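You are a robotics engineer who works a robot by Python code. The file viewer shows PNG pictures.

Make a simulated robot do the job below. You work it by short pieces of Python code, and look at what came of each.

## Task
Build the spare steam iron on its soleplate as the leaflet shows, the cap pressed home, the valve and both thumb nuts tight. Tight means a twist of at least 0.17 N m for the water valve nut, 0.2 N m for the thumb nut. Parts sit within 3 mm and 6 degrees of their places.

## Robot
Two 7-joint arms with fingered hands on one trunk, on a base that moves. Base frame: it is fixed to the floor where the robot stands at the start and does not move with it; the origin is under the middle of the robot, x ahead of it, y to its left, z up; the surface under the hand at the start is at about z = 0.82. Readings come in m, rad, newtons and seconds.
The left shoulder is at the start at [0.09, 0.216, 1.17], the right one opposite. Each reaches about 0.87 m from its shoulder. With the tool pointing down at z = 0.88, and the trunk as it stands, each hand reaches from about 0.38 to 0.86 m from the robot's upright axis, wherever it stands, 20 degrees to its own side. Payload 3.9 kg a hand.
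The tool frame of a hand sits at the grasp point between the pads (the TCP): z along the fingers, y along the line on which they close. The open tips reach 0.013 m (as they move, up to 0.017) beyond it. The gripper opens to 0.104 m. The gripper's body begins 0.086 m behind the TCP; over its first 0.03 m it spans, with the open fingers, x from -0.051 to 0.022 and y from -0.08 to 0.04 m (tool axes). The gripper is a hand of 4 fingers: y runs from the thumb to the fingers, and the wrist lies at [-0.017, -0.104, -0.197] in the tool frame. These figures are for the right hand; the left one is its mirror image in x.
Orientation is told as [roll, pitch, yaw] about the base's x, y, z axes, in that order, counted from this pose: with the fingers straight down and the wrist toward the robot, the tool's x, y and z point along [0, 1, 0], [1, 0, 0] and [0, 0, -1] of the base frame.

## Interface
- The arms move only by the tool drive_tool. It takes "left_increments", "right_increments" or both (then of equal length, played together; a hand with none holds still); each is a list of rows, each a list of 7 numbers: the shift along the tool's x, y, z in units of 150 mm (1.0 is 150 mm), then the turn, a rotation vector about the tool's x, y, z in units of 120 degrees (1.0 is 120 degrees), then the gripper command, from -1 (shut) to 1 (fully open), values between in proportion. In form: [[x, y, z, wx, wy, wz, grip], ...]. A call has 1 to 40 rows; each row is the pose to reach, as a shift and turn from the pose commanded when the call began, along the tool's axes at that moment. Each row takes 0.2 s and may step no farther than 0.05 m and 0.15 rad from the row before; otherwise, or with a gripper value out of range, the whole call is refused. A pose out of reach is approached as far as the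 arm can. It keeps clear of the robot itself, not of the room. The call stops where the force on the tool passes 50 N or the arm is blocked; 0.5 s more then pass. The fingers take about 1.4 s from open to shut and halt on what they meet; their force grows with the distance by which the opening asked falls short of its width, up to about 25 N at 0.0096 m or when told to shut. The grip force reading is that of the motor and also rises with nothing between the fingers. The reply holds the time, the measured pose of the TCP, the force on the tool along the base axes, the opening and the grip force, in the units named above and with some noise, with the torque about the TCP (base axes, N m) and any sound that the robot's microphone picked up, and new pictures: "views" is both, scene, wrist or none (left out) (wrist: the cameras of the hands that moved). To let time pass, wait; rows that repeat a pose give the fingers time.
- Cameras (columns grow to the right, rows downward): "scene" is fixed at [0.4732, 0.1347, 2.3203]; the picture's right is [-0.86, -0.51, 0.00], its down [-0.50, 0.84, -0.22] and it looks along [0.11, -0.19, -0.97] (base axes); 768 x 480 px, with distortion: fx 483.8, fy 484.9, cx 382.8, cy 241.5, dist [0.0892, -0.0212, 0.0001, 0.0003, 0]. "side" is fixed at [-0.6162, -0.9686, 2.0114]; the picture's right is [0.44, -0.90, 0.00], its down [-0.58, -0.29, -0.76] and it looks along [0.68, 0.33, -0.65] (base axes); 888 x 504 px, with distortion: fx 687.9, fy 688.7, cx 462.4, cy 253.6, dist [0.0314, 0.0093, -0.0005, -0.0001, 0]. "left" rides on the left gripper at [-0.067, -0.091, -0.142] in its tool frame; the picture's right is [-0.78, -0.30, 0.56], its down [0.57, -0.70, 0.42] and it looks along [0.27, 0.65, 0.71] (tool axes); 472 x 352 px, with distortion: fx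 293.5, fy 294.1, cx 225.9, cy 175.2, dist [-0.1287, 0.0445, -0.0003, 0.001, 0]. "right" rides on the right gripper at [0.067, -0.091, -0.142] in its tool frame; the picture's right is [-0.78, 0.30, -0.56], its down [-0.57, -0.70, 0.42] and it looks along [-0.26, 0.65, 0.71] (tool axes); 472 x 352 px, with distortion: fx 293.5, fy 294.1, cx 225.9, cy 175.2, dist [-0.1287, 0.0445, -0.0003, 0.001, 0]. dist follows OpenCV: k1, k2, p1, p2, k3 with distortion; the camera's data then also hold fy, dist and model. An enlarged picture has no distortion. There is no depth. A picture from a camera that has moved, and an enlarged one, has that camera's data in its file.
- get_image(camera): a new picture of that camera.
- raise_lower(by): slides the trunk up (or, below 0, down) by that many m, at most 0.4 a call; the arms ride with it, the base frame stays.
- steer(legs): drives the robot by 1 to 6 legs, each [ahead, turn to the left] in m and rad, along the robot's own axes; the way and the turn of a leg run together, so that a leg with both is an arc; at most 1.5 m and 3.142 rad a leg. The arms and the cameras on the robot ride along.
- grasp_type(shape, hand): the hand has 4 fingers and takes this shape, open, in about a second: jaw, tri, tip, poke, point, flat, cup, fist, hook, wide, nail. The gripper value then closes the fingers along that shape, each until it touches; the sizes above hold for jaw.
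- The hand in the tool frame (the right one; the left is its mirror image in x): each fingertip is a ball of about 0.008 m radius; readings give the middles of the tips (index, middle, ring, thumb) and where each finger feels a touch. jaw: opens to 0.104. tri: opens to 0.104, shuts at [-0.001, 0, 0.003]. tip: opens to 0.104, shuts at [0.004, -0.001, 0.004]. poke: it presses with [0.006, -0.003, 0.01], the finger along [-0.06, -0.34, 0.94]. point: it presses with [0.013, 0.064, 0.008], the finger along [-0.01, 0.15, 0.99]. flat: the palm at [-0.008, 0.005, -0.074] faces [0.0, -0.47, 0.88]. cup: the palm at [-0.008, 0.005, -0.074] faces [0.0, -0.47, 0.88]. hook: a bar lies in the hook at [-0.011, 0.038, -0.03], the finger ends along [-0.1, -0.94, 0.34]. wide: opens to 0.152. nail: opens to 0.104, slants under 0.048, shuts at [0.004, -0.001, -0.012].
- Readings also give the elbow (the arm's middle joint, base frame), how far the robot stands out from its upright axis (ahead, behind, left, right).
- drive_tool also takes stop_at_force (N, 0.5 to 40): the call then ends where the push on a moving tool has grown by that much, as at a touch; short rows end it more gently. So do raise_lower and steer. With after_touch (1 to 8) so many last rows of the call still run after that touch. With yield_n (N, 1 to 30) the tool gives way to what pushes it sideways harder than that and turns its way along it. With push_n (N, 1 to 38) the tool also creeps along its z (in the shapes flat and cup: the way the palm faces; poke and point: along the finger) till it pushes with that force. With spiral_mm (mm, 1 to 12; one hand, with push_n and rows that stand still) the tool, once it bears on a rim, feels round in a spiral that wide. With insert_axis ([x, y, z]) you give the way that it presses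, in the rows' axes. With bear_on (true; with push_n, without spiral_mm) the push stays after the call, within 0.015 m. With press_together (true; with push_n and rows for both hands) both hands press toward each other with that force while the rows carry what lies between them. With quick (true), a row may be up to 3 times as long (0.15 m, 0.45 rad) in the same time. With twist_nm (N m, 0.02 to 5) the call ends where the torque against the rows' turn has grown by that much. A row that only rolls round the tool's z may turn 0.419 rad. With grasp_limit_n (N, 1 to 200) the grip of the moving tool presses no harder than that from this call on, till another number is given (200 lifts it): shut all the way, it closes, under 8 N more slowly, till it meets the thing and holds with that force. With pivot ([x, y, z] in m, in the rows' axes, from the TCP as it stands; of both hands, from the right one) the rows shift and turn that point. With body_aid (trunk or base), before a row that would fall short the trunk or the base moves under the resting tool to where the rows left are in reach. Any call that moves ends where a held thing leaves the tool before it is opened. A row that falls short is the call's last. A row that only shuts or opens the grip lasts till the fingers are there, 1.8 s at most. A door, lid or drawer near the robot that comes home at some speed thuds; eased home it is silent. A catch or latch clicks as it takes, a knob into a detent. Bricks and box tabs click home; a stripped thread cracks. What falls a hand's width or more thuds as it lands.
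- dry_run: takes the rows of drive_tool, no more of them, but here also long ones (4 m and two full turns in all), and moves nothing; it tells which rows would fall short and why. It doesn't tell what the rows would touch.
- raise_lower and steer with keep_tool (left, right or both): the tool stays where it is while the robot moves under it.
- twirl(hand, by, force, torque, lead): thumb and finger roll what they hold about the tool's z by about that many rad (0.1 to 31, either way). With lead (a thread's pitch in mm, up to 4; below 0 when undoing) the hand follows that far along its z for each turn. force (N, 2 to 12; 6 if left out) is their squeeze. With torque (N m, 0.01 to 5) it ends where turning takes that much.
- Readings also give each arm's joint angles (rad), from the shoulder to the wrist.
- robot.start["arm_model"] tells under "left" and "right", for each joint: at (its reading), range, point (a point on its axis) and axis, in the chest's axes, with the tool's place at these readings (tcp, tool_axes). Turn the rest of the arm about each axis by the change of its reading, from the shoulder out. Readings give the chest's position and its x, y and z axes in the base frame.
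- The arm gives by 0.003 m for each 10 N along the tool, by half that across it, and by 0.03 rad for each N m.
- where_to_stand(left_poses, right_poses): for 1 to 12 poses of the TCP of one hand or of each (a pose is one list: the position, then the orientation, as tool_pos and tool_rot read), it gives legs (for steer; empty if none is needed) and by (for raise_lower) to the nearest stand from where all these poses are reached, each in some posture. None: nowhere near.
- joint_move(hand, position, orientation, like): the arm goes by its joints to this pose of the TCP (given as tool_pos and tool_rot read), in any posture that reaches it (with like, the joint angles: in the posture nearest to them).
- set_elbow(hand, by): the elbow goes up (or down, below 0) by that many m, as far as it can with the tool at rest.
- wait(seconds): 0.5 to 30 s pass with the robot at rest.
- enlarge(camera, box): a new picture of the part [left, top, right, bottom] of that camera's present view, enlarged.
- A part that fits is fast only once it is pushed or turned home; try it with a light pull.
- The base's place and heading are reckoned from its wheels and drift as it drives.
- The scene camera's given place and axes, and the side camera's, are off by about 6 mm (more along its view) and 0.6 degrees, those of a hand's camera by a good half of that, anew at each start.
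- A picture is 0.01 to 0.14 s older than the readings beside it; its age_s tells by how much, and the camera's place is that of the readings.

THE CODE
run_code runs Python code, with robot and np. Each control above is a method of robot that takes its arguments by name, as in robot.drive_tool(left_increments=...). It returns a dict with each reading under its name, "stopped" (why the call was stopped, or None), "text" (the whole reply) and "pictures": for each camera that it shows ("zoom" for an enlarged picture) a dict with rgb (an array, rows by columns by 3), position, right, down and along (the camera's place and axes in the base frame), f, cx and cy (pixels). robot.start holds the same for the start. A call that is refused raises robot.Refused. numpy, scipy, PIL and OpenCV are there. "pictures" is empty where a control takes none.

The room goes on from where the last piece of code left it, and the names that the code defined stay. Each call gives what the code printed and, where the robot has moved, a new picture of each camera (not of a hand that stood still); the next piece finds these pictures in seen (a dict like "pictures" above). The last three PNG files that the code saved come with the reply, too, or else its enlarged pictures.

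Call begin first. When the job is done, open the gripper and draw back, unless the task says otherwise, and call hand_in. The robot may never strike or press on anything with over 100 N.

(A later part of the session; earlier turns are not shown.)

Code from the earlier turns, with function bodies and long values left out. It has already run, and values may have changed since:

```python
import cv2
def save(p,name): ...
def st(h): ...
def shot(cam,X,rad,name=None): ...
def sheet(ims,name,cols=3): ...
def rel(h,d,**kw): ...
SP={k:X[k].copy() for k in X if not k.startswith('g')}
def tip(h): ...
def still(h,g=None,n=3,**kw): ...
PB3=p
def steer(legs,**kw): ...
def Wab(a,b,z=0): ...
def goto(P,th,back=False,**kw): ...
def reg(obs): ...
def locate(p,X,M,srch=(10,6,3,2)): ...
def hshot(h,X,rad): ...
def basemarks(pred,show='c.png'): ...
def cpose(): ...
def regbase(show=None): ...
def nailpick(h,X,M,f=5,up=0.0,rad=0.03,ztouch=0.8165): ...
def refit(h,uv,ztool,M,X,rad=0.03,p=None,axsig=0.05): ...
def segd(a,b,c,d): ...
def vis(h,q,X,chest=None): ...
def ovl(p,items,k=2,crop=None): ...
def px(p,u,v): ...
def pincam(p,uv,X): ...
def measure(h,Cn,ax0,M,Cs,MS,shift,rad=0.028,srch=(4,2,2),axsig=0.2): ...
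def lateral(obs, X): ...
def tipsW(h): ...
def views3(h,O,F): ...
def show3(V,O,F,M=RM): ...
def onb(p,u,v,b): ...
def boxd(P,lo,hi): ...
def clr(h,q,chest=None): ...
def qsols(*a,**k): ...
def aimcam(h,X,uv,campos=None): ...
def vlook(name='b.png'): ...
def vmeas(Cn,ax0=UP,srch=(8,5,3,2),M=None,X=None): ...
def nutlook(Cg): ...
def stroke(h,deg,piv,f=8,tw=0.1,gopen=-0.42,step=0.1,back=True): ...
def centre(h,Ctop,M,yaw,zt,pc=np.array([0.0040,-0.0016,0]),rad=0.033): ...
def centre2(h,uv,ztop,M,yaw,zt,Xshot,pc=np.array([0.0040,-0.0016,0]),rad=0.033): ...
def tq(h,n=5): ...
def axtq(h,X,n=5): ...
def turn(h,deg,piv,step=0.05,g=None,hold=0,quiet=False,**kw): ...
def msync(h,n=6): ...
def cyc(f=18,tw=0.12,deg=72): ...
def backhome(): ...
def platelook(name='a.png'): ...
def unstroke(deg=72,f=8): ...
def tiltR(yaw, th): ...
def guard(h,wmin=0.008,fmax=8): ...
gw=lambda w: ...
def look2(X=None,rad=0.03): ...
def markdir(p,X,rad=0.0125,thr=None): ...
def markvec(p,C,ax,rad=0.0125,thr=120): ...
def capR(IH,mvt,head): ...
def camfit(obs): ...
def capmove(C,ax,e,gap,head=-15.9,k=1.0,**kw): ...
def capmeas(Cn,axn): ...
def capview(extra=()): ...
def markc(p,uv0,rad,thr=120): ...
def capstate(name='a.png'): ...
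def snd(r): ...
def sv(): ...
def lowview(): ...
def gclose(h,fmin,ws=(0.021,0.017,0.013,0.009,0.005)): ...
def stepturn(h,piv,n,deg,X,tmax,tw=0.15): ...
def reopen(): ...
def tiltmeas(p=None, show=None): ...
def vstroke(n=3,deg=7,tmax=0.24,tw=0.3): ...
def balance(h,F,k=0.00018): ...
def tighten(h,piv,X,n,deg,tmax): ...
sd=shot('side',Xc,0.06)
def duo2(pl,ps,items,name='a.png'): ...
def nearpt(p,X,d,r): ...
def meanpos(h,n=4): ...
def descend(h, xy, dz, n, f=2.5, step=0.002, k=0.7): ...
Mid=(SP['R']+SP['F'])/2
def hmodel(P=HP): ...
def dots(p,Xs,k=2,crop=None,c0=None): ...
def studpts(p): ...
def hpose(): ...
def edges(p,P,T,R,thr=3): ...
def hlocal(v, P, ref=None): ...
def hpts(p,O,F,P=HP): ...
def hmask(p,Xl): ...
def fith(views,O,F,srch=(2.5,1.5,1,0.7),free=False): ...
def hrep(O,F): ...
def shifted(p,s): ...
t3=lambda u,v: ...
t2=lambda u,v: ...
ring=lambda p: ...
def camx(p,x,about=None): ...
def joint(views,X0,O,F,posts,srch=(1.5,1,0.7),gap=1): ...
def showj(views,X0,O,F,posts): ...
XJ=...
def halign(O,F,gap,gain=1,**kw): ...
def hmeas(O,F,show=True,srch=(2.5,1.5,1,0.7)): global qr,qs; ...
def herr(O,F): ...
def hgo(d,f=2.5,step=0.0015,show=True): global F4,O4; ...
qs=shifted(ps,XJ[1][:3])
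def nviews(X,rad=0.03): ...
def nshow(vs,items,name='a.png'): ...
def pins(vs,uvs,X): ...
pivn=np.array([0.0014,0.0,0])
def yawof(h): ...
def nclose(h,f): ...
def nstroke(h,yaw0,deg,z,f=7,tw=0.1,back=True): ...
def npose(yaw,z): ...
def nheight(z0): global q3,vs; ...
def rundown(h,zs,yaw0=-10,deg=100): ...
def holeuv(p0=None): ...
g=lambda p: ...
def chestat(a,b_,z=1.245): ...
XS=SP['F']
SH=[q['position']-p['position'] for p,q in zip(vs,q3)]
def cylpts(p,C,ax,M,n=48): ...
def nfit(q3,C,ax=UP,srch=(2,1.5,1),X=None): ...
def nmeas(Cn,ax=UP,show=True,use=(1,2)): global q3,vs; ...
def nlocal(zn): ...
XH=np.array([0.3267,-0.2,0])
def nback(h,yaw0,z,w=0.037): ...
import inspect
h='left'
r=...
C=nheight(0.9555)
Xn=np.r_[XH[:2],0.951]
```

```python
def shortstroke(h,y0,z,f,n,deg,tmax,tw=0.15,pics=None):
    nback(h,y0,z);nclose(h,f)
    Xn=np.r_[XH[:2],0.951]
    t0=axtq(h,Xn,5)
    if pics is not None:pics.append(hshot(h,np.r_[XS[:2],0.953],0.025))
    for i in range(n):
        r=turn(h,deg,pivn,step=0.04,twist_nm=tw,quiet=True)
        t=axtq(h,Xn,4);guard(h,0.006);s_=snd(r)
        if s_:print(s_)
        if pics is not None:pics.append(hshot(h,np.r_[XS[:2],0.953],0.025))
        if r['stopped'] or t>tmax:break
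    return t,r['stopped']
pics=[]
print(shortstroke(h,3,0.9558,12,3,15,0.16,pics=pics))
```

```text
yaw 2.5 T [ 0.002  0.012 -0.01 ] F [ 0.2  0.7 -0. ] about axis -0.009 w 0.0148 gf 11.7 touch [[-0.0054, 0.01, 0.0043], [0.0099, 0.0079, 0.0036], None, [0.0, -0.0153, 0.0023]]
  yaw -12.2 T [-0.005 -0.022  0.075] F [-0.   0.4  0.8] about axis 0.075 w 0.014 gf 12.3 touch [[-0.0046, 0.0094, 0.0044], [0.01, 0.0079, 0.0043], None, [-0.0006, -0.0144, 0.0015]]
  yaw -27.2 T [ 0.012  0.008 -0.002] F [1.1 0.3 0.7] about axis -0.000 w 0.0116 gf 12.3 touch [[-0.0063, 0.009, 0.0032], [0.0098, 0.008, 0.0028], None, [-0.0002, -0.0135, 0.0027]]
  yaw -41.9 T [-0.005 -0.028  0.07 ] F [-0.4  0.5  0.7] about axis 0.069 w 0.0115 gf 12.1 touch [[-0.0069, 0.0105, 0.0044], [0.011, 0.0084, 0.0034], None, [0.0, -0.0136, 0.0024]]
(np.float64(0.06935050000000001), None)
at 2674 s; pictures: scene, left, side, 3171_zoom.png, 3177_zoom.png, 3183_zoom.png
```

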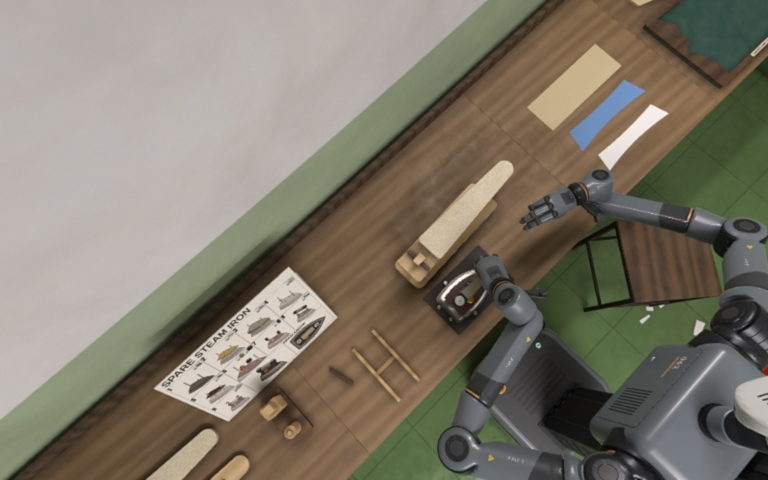

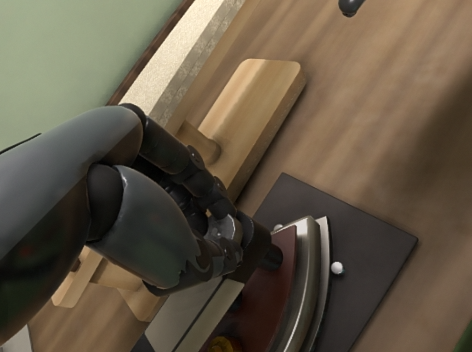

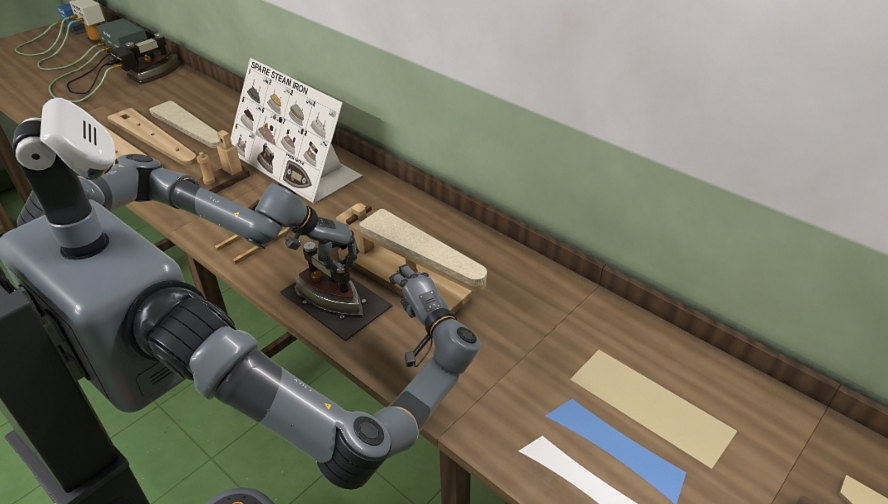

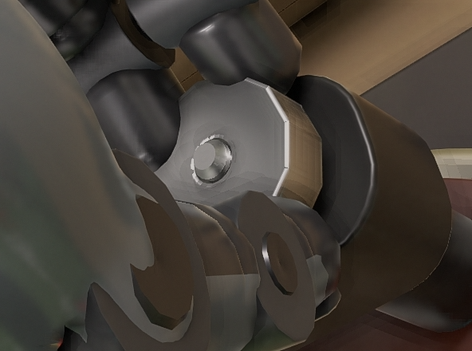

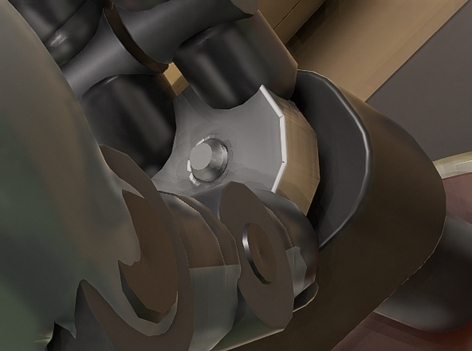

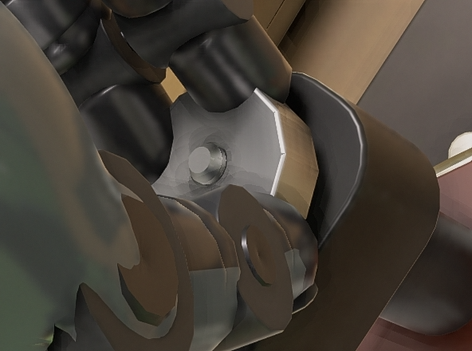

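```python
for k in range(3):
    t,s_=shortstroke(h,3,0.9555,10,3,15,0.13)
    print('stroke',k,t,s_)
    if s_ or t>0.13:break
nback(h,-20,0.9575)
C=nheight(0.955);print(C)
```

```text
yaw 2.8 T [-0.002 -0.036  0.016] F [-0.1  0.   0.3] about axis 0.016 w 0.0187 gf 9.9 touch [[-0.0051, 0.012, 0.0036], [0.0072, 0.0108, 0.0042], None, [0.0004, -0.0128, 0.0034]]
  yaw -12.0 T [0.02  0.01  0.088] F [ 0.2 -0.3  0.3] about axis 0.088 w 0.0189 gf 9.9 touch [[-0.0055, 0.0116, 0.0042], [0.0088, 0.01, 0.0044], None, [0.0004, -0.013, 0.003]]
  yaw -27.2 T [ 0.002 -0.025  0.073] F [2.7 3.  1. ] about axis 0.072 w 0.0176 gf 10.0 touch [[-0.0072, 0.0119, 0.0039], [0.0086, 0.0096, 0.0031], None, [-0.0008, -0.0115, 0.0027]]
  yaw -41.9 T [-0.01 -0.02  0.11] F [3.  1.8 0.1] about axis 0.107 w 0.0171 gf 10.1 touch [[-0.009, 0.0137, 0.0035], [0.007, 0.0091, 0.0036], None, [-0.0021, -0.0115, 0.003]]
stroke 0 0.1074425 None
  yaw 2.8 T [-0.018 -0.004 -0.024] F [-1.2 -2.4  0.2] about axis -0.026 w 0.0116 gf 9.9 touch [[-0.0058, 0.0116, 0.0054], [0.0079, 0.0094, 0.0033], None, [-0.0002, -0.0126, 0.0022]]
  yaw -12.1 T [-0.018 -0.038  0.108] F [-0.2 -3.   0.5] about axis 0.109 w 0.0117 gf 10.1 touch [[-0.0057, 0.0125, 0.0056], [0.0083, 0.0104, 0.0031], None, [0.0005, -0.0119, 0.0022]]
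  yaw -27.3 T [0.01  0.082 0.03 ] F [-0.6 -0.1  3.4] about axis 0.030 w 0.0088 gf 9.8 touch [[-0.0071, 0.0108, 0.0052], [0.0097, 0.0103, 0.0041], None, [0.0001, -0.0109, 0.0031]]
  yaw -42.1 T [-0.025  0.048  0.042] F [-0.6 -0.4  4.2] about axis 0.043 w 0.0067 gf 10.0 touch [[-0.0068, 0.0122, 0.0049], [0.0107, 0.0105, 0.0035], None, [0.0003, -0.0101, 0.0027]]
stroke 1 0.042926750000000014 None
left pos [ 0.3261 -0.2027  0.9554] rpy [-0.06 -0.17  2.78] F [-5.3, -5.8, 9.0] T [-0.33, 0.1, 0.03] w 0.0174 gf 10.4 stop None
 tips [[-0.0079, 0.0158, 0.004], [0.011, 0.021, 0.0028], [0.0292, -0.007, -0.0565], [-0.0007, -0.0109, 0.0014]] touch None
Traceback (most recent call last):
  File "code343", line 2, in <module>
    t,s_=shortstroke(h,3,0.9555,10,3,15,0.13)
         ~~~~~~~~~~~^^^^^^^^^^^^^^^^^^^^^^^^^
  File "code342", line 2, in shortstroke
    nback(h,y0,z);nclose(h,f)
                  ~~~~~~^^^^^
  File "code310", line 17, in nclose
    if S[h+'_grip_width']<0.012 or t is None or t[3] is None:st(h);tip(h);raise Exception('bad grip')
                                                                          ^^^^^^^^^^^^^^^^^^^^^^^^^^^
Exception: bad grip
at 2717 s; pictures: scene, left, side
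```

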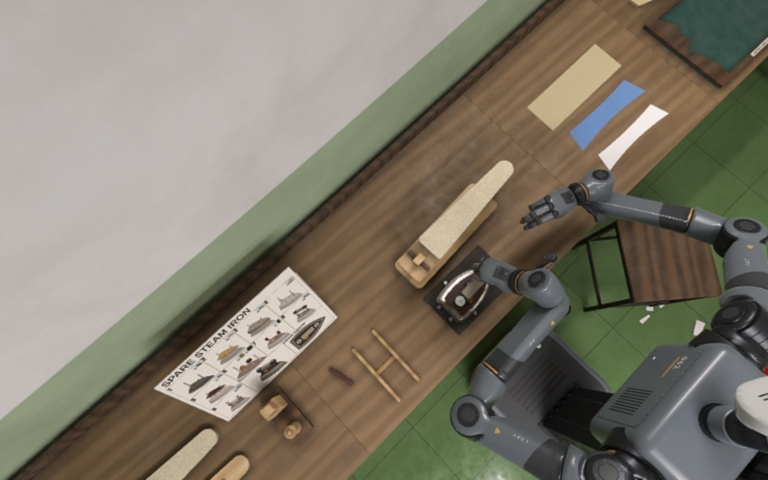

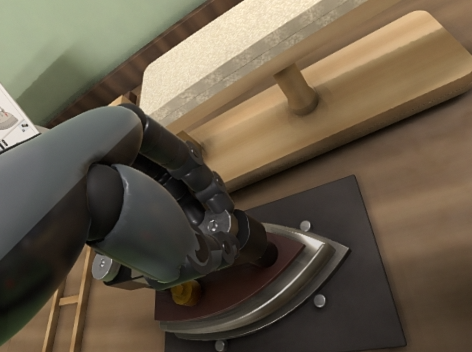

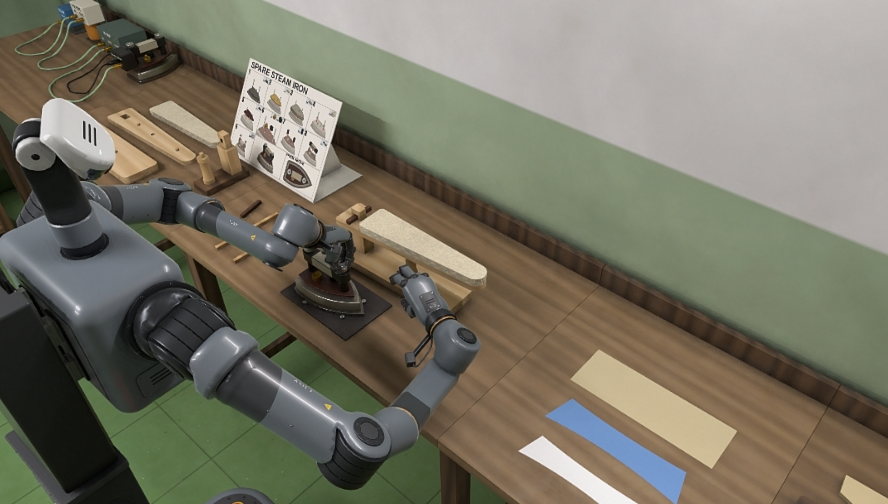

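```python
p0=hshot(h,np.r_[XS[:2],0.953],0.03)
still(h,g=gw(0.037),n=3);st(h);tip(h)
rel(h,[0,0,0.003]);st(h)
p1=hshot(h,np.r_[XS[:2],0.953],0.03)
X,p=nlocal(0.955)
sheet([p0,p1],'a.png',2)
```

```text
left pos [ 0.3236 -0.203   0.9545] rpy [-0.17 -0.06  2.72] F [-0.4, -0.4, -0.5] T [-0.02, 0.0, 0.01] w 0.038 gf 0.0 stop None
 tips [[-0.0087, 0.0261, 0.0035], [0.0108, 0.0255, 0.0041], [0.0305, -0.0071, -0.0545], [-0.0002, -0.0266, 0.003]] touch None
left pos [ 0.3258 -0.2013  0.958 ] rpy [-0.29 -0.11  2.72] F [0.0, -0.6, 0.3] T [0.01, 0.01, 0.0] w 0.038 gf 0.2 stop None
nut in hand frame [ 0.326  -0.1999  0.955 ] in tool [ 1.51 -0.72  3.5 ]
at 2720 s; pictures: scene, left, side, a.png
```

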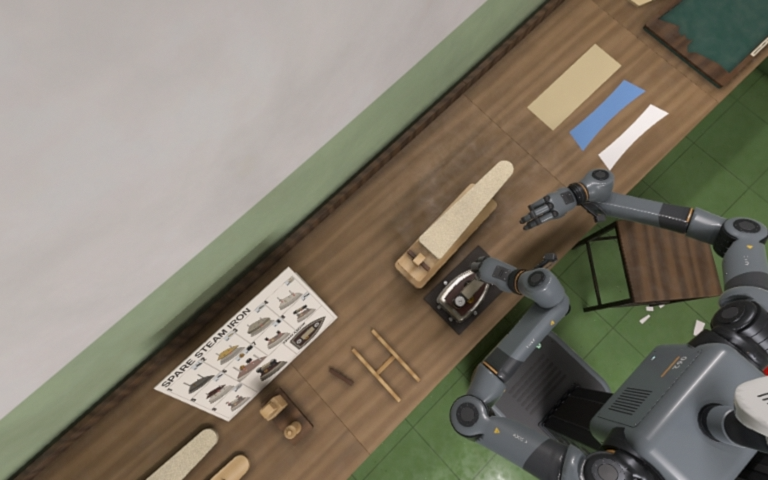

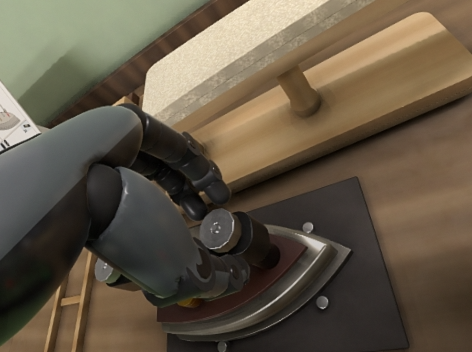

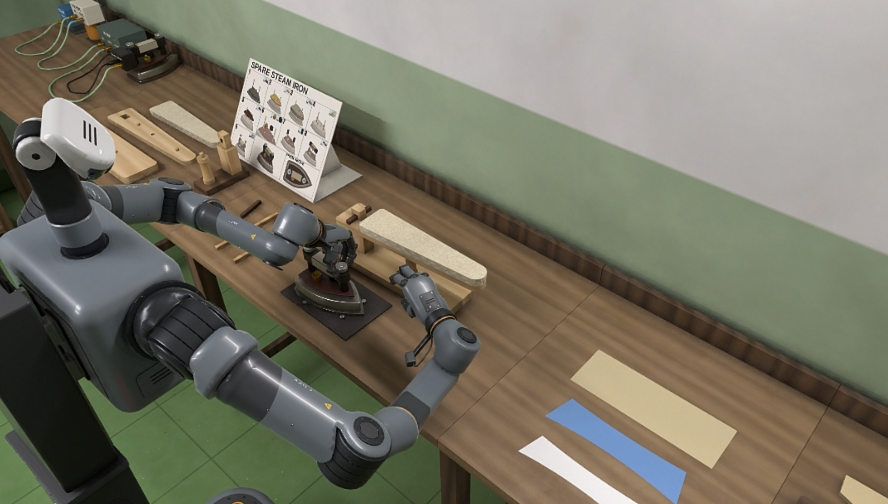

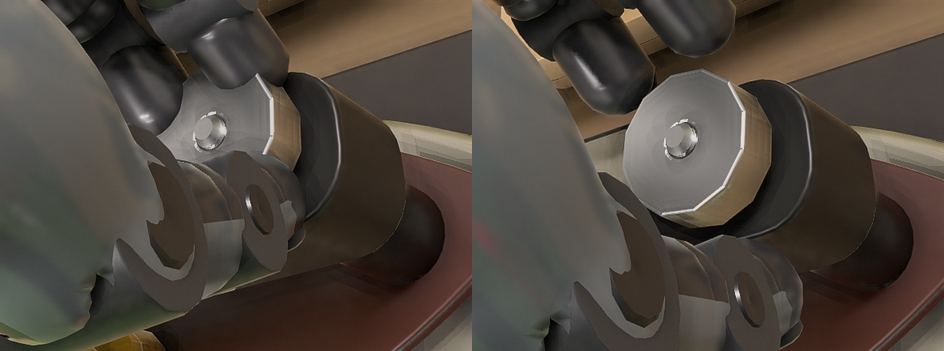

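```python
nback(h,-16,0.9575)
C=nheight(0.955);print(C)
X,p=nlocal(C[2])
```

```text
fit C [ 0.3226 -0.2018  0.9554] tilt xy deg [0. 0.] med res px 0.59
[ 0.3226 -0.2018  0.9554]
nut in hand frame [ 0.3265 -0.1999  0.9554] in tool [ 1.49 -0.19  2.09]
at 2722 s; pictures: scene, left, side, a.png
```

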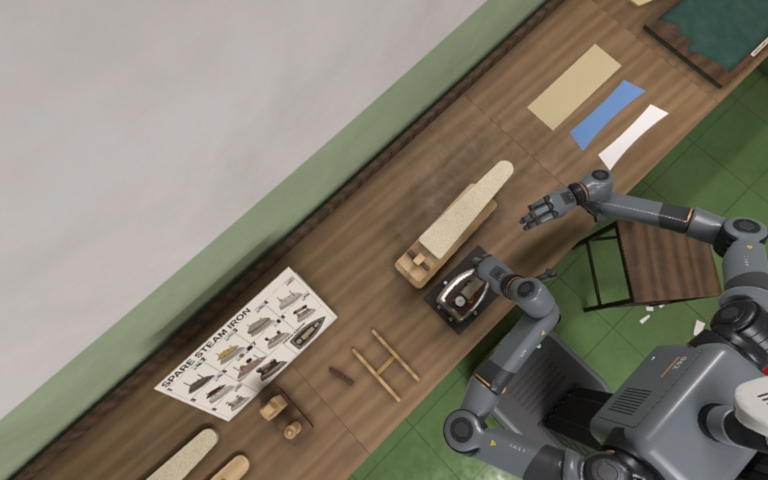

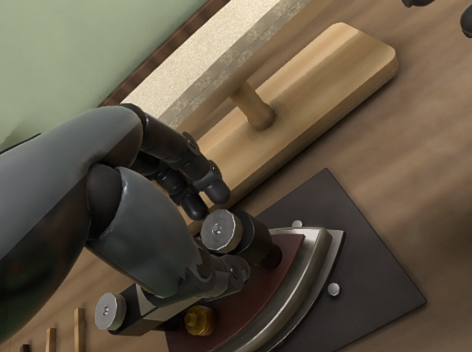

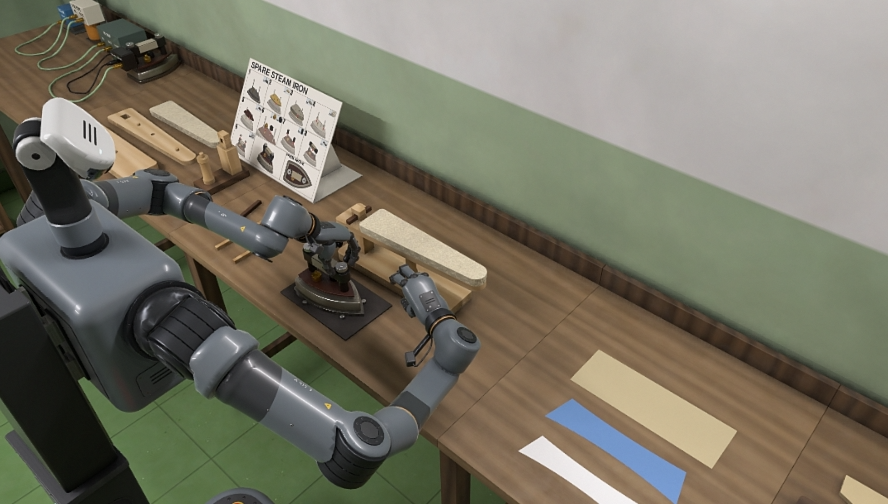

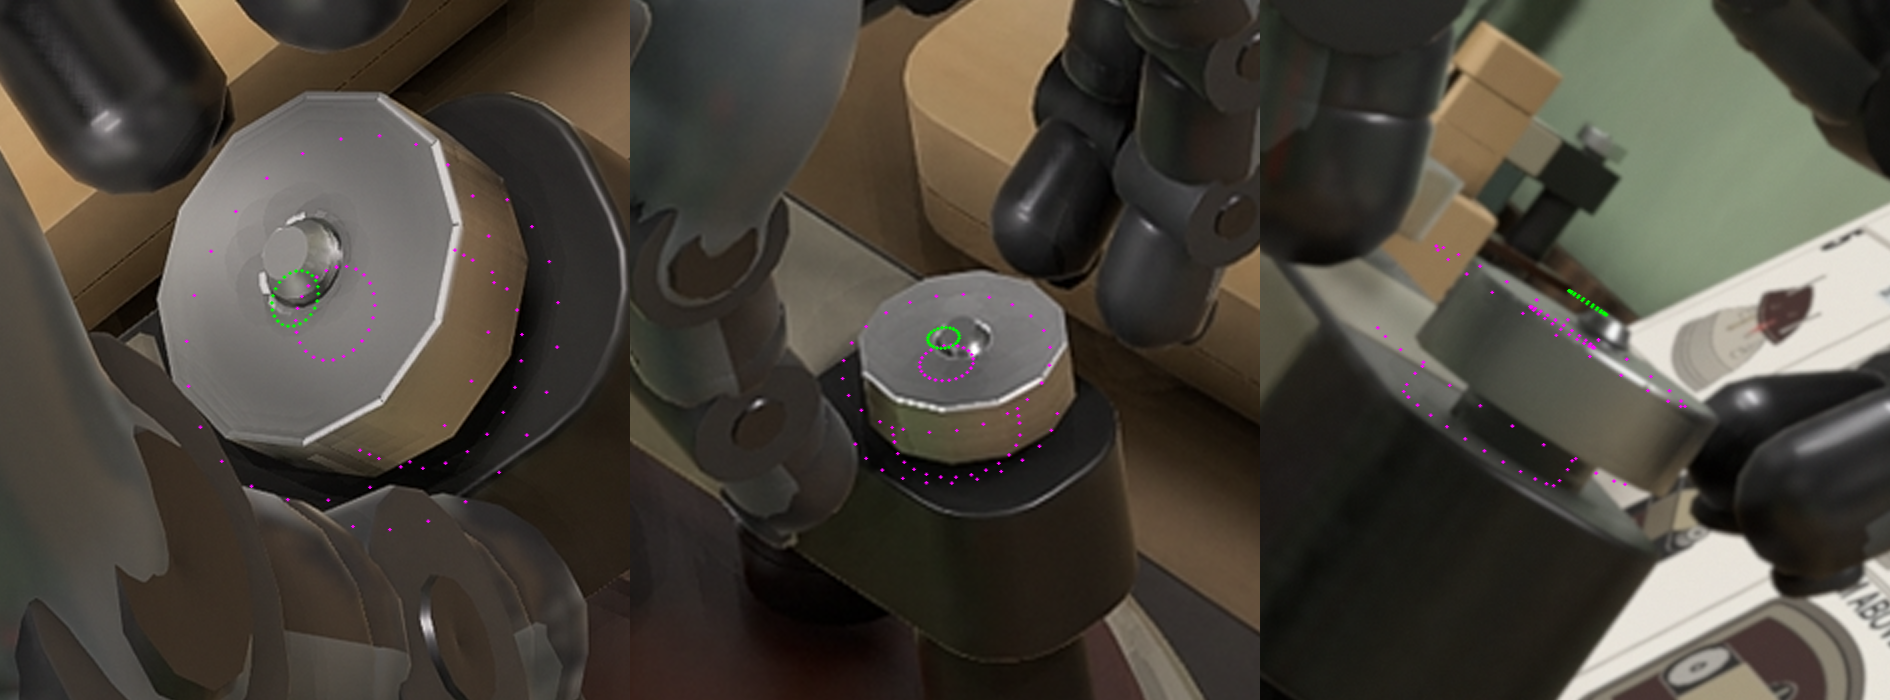

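```python
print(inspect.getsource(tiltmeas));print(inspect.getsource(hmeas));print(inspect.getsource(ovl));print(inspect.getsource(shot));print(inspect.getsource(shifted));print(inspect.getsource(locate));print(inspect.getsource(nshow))
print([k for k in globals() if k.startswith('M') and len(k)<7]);print(SH,XJ)
Xc=(SP['R']+SP['F'])/2;Xc[2]=0.87
a=shot('side',Xc,0.13);b=shot('scene',Xc,0.13);c=shot('right',Xc,0.13);d=shot('left',Xc,0.13)
sheet([a,b],'a.png',2);sheet([c,d],'b.png',2)
```

```text
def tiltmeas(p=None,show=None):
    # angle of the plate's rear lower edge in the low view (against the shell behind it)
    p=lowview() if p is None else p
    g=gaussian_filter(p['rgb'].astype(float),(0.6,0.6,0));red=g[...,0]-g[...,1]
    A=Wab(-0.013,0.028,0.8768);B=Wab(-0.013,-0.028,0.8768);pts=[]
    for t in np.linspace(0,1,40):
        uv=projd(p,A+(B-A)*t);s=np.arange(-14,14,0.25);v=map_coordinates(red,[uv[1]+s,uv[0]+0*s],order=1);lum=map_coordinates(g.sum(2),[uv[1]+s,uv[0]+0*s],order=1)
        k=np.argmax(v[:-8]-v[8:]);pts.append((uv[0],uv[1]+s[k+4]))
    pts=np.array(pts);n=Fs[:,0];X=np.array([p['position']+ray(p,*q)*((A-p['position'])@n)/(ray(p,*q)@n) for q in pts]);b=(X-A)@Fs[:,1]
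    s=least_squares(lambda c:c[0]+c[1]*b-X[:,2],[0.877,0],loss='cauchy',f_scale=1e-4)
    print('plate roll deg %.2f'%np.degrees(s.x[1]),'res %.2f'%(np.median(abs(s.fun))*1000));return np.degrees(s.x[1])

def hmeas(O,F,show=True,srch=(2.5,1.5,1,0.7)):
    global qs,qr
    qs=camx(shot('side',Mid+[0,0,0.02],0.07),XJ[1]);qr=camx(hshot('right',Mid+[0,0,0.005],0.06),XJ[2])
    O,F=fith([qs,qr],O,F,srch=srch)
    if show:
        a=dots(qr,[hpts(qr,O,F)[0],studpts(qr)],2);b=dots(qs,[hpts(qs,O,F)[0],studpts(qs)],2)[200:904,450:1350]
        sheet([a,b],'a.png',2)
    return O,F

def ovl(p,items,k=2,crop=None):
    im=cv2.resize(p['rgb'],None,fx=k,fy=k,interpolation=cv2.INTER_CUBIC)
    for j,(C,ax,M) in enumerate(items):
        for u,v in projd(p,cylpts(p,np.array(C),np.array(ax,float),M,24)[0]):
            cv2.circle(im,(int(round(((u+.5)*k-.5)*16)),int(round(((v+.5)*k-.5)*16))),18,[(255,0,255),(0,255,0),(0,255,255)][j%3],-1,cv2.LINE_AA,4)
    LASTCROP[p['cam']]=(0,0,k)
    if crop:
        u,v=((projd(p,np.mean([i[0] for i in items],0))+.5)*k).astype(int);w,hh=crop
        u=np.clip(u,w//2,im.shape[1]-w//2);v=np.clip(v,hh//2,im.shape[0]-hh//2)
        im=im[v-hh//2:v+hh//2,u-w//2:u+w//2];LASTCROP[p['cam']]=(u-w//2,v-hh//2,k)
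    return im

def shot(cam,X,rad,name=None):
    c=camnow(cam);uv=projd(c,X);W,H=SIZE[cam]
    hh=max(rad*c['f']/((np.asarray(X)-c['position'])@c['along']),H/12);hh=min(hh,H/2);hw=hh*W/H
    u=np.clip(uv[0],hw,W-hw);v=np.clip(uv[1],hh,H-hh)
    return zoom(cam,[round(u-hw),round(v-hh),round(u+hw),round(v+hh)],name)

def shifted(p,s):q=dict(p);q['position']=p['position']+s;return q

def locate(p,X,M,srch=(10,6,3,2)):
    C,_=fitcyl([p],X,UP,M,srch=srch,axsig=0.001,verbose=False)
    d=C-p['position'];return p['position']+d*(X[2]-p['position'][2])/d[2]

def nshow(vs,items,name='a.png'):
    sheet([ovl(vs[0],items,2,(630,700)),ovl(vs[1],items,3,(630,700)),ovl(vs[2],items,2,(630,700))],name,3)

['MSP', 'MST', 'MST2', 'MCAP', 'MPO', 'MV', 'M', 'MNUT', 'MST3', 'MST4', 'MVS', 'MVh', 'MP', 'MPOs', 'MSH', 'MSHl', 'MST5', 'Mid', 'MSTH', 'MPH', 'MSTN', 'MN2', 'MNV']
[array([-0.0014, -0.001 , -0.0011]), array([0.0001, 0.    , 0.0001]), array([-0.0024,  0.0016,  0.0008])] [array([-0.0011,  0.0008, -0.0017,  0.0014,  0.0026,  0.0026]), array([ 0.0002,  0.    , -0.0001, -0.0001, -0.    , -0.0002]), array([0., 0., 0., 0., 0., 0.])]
at 2722 s; pictures: a.png, b.png
```

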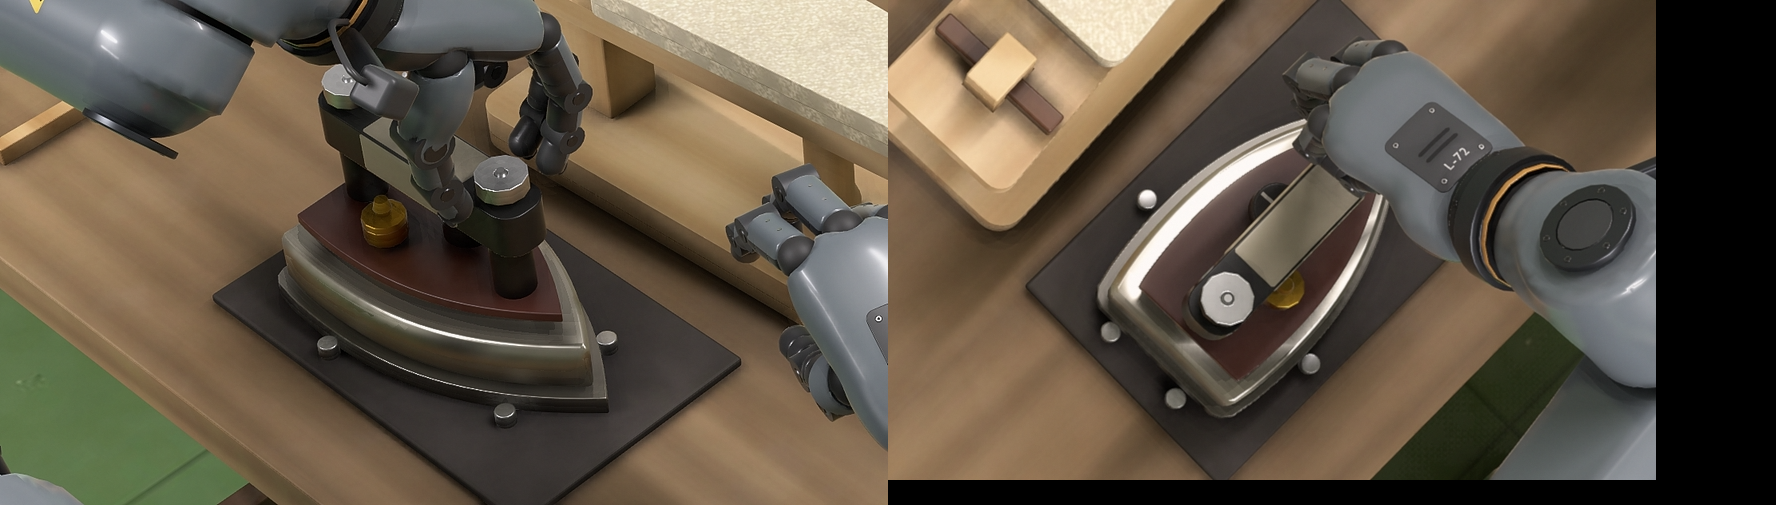

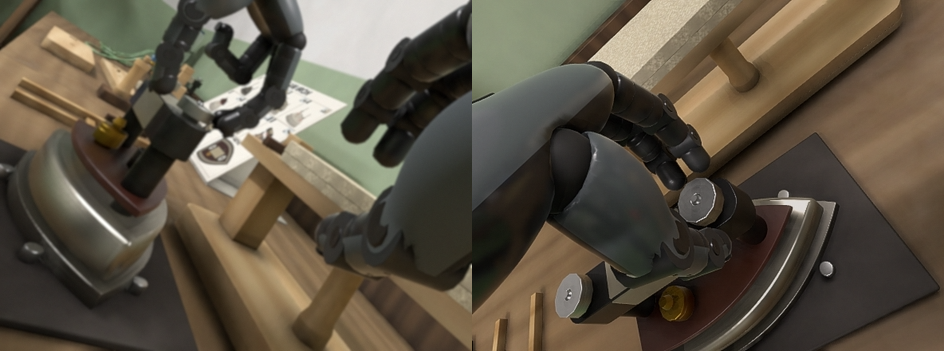

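```python
import os,glob
fs=sorted(glob.glob('*.png'),key=os.path.getmtime);print(os.getcwd(),len(fs),fs[-25:])
a=shot('side',Wab(0.14,0,0.835),0.05);b=shot('side',Wab(0.0,-0.03,0.835),0.05)
c=shot('right',Wab(0.14,0,0.84),0.05);d=shot('left',Wab(0.14,0,0.84),0.05)
sheet([a,b],'a.png',2);sheet([cv2.resize(c['rgb'],None,fx=2,fy=2,interpolation=cv2.INTER_CUBIC),cv2.resize(d['rgb'],None,fx=2,fy=2,interpolation=cv2.INTER_CUBIC)],'b.png',2)
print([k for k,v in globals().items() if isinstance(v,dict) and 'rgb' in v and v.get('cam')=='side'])
```

```text
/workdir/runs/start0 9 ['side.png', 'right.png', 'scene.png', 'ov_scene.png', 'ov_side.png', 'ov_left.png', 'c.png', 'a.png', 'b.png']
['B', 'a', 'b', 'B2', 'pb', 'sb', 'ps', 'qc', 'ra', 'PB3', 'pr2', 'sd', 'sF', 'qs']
at 2722 s; pictures: a.png, b.png
```

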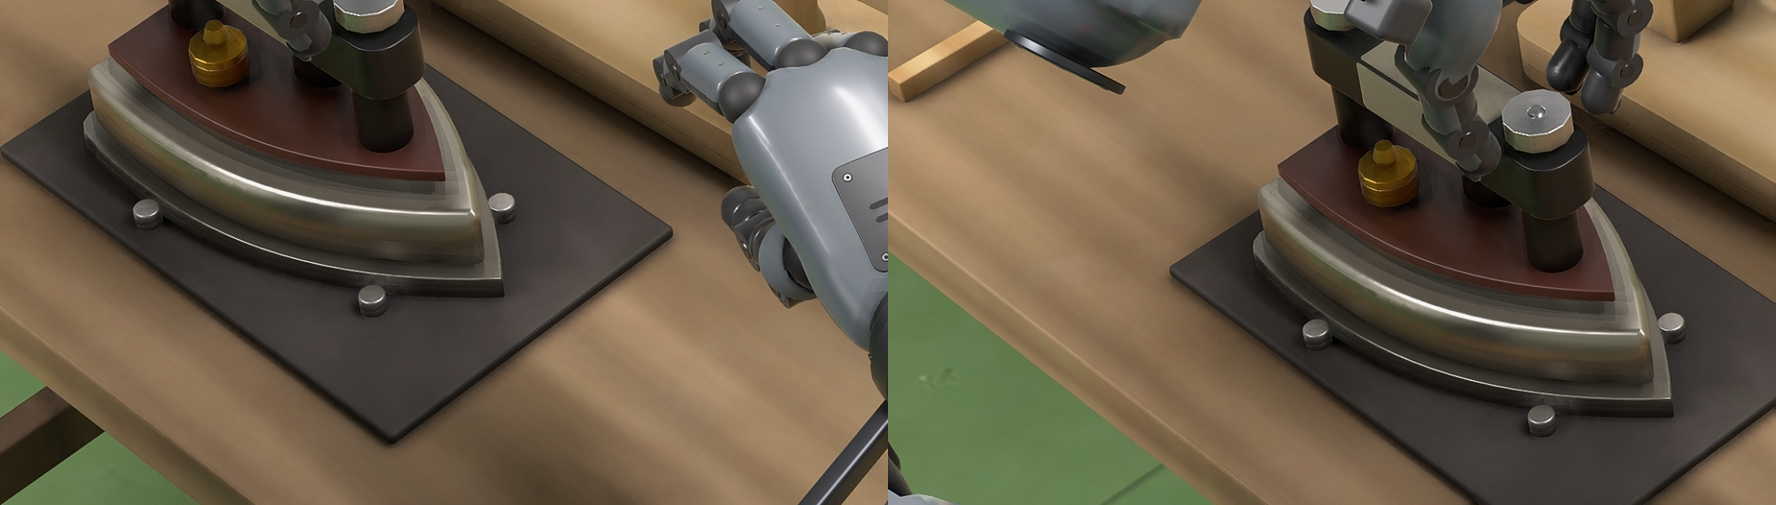

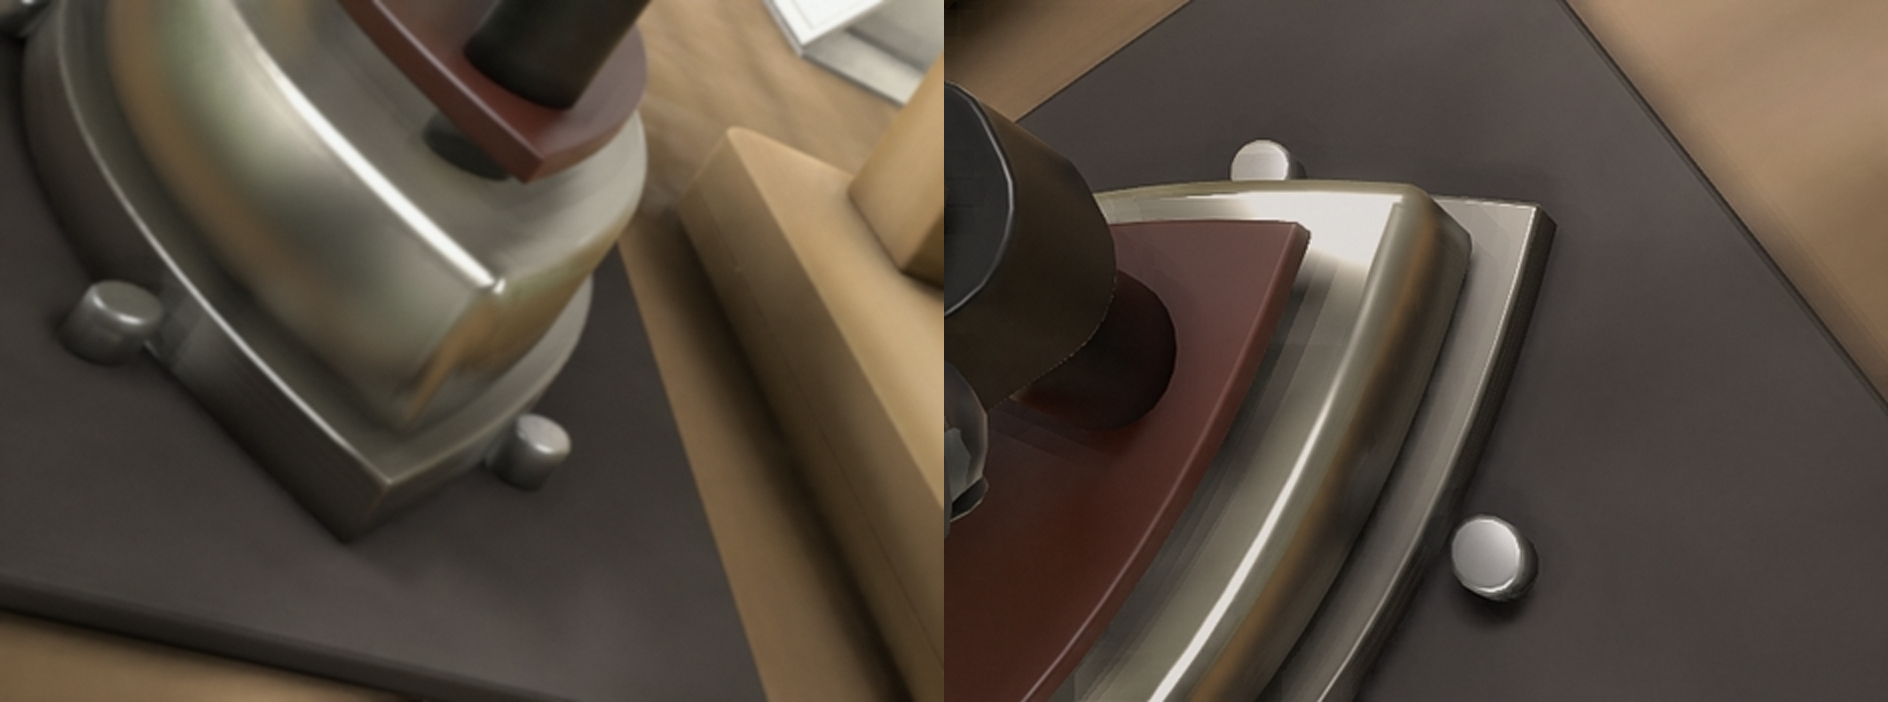

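```python
def warp_to(src,dst,k=1):
    H,W=dst['rgb'].shape[:2];u,v=np.meshgrid((np.arange(W*k)+.5)/k-.5,(np.arange(H*k)+.5)/k-.5)
    d=((u-dst['cx'])/dst['f'])[...,None]*dst['right']+((v-dst['cy'])/dst['f'])[...,None]*dst['down']+dst['along']
    z=d@src['along'];uu=src['cx']+src['f']*(d@src['right'])/z;vv=src['cy']+src['f']*(d@src['down'])/z
    return cv2.remap(src['rgb'],uu.astype('f4'),vv.astype('f4'),cv2.INTER_CUBIC)
new=camx(shot('side',Mid+[0,0,0.02],0.07),XJ[1])
new2=camx(shot('side',Wab(0.06,0,0.88),0.08),XJ[1])
A=warp_to(qs,new2,2);B=warp_to(new2,new2,2)
ga=A.mean(2);gb=B.mean(2);o=np.dstack([ga,gb,gb]).clip(0,255).astype('u1')
save(o[100:1008,300:1500],'a.png')
```

```text
at 2722 s; pictures: a.png
```

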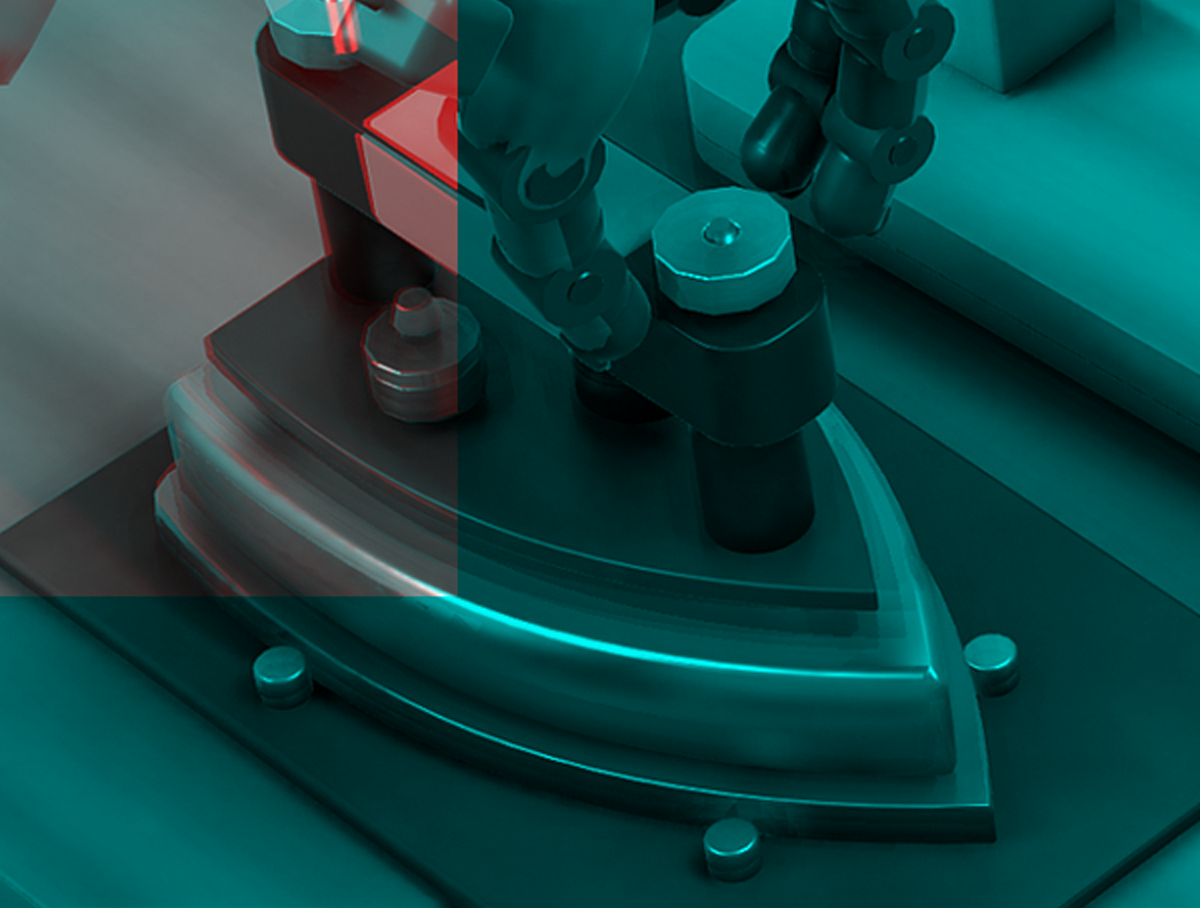

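```python
ims=[]
for k in ['B2','pb','sb','ps','qc','ra','PB3','pr2','sd','sF']:
    v=globals()[k]
    try:
        w=warp_to(v,new2,1);cv2.putText(w,k,(10,60),0,2,(255,255,0),3);ims.append(cv2.resize(w,None,fx=.5,fy=.5))
    except Exception as e:print(k,e)
sheet(ims,'a.png',4)
```

```text
at 2722 s; pictures: a.png
```

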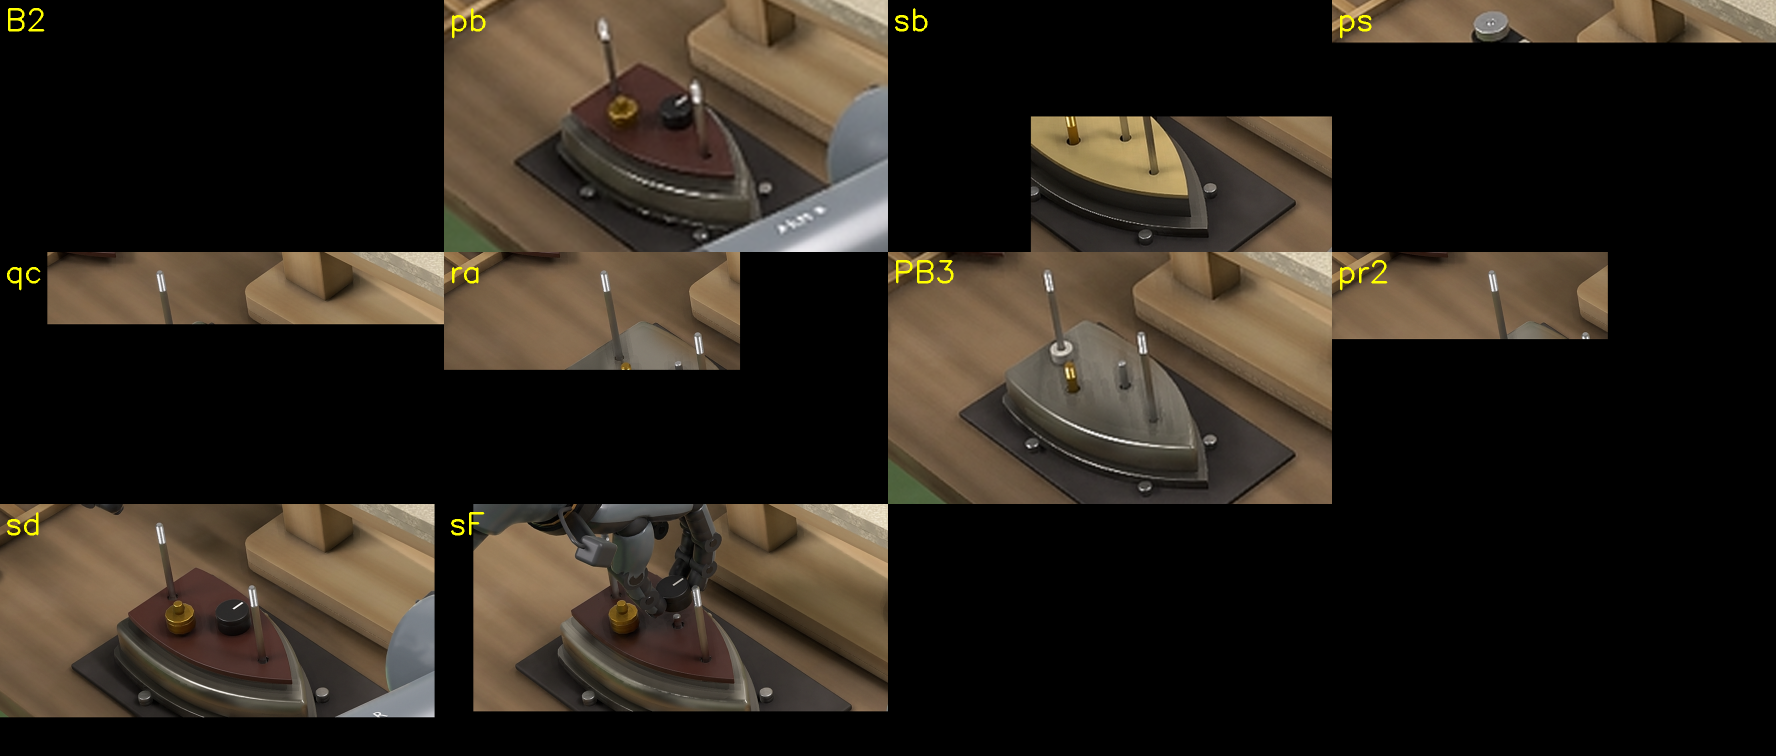

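```python
out=[]
for v in (sd,PB3):
    A=warp_to(v,new2,2);ga=A.mean(2);o=np.dstack([ga*1.3,gb*1.3,gb*1.3]).clip(0,255).astype('u1');out.append(o[250:1008,450:1380])
sheet(out,'a.png',2)
```

```text
at 2722 s; pictures: a.png
```

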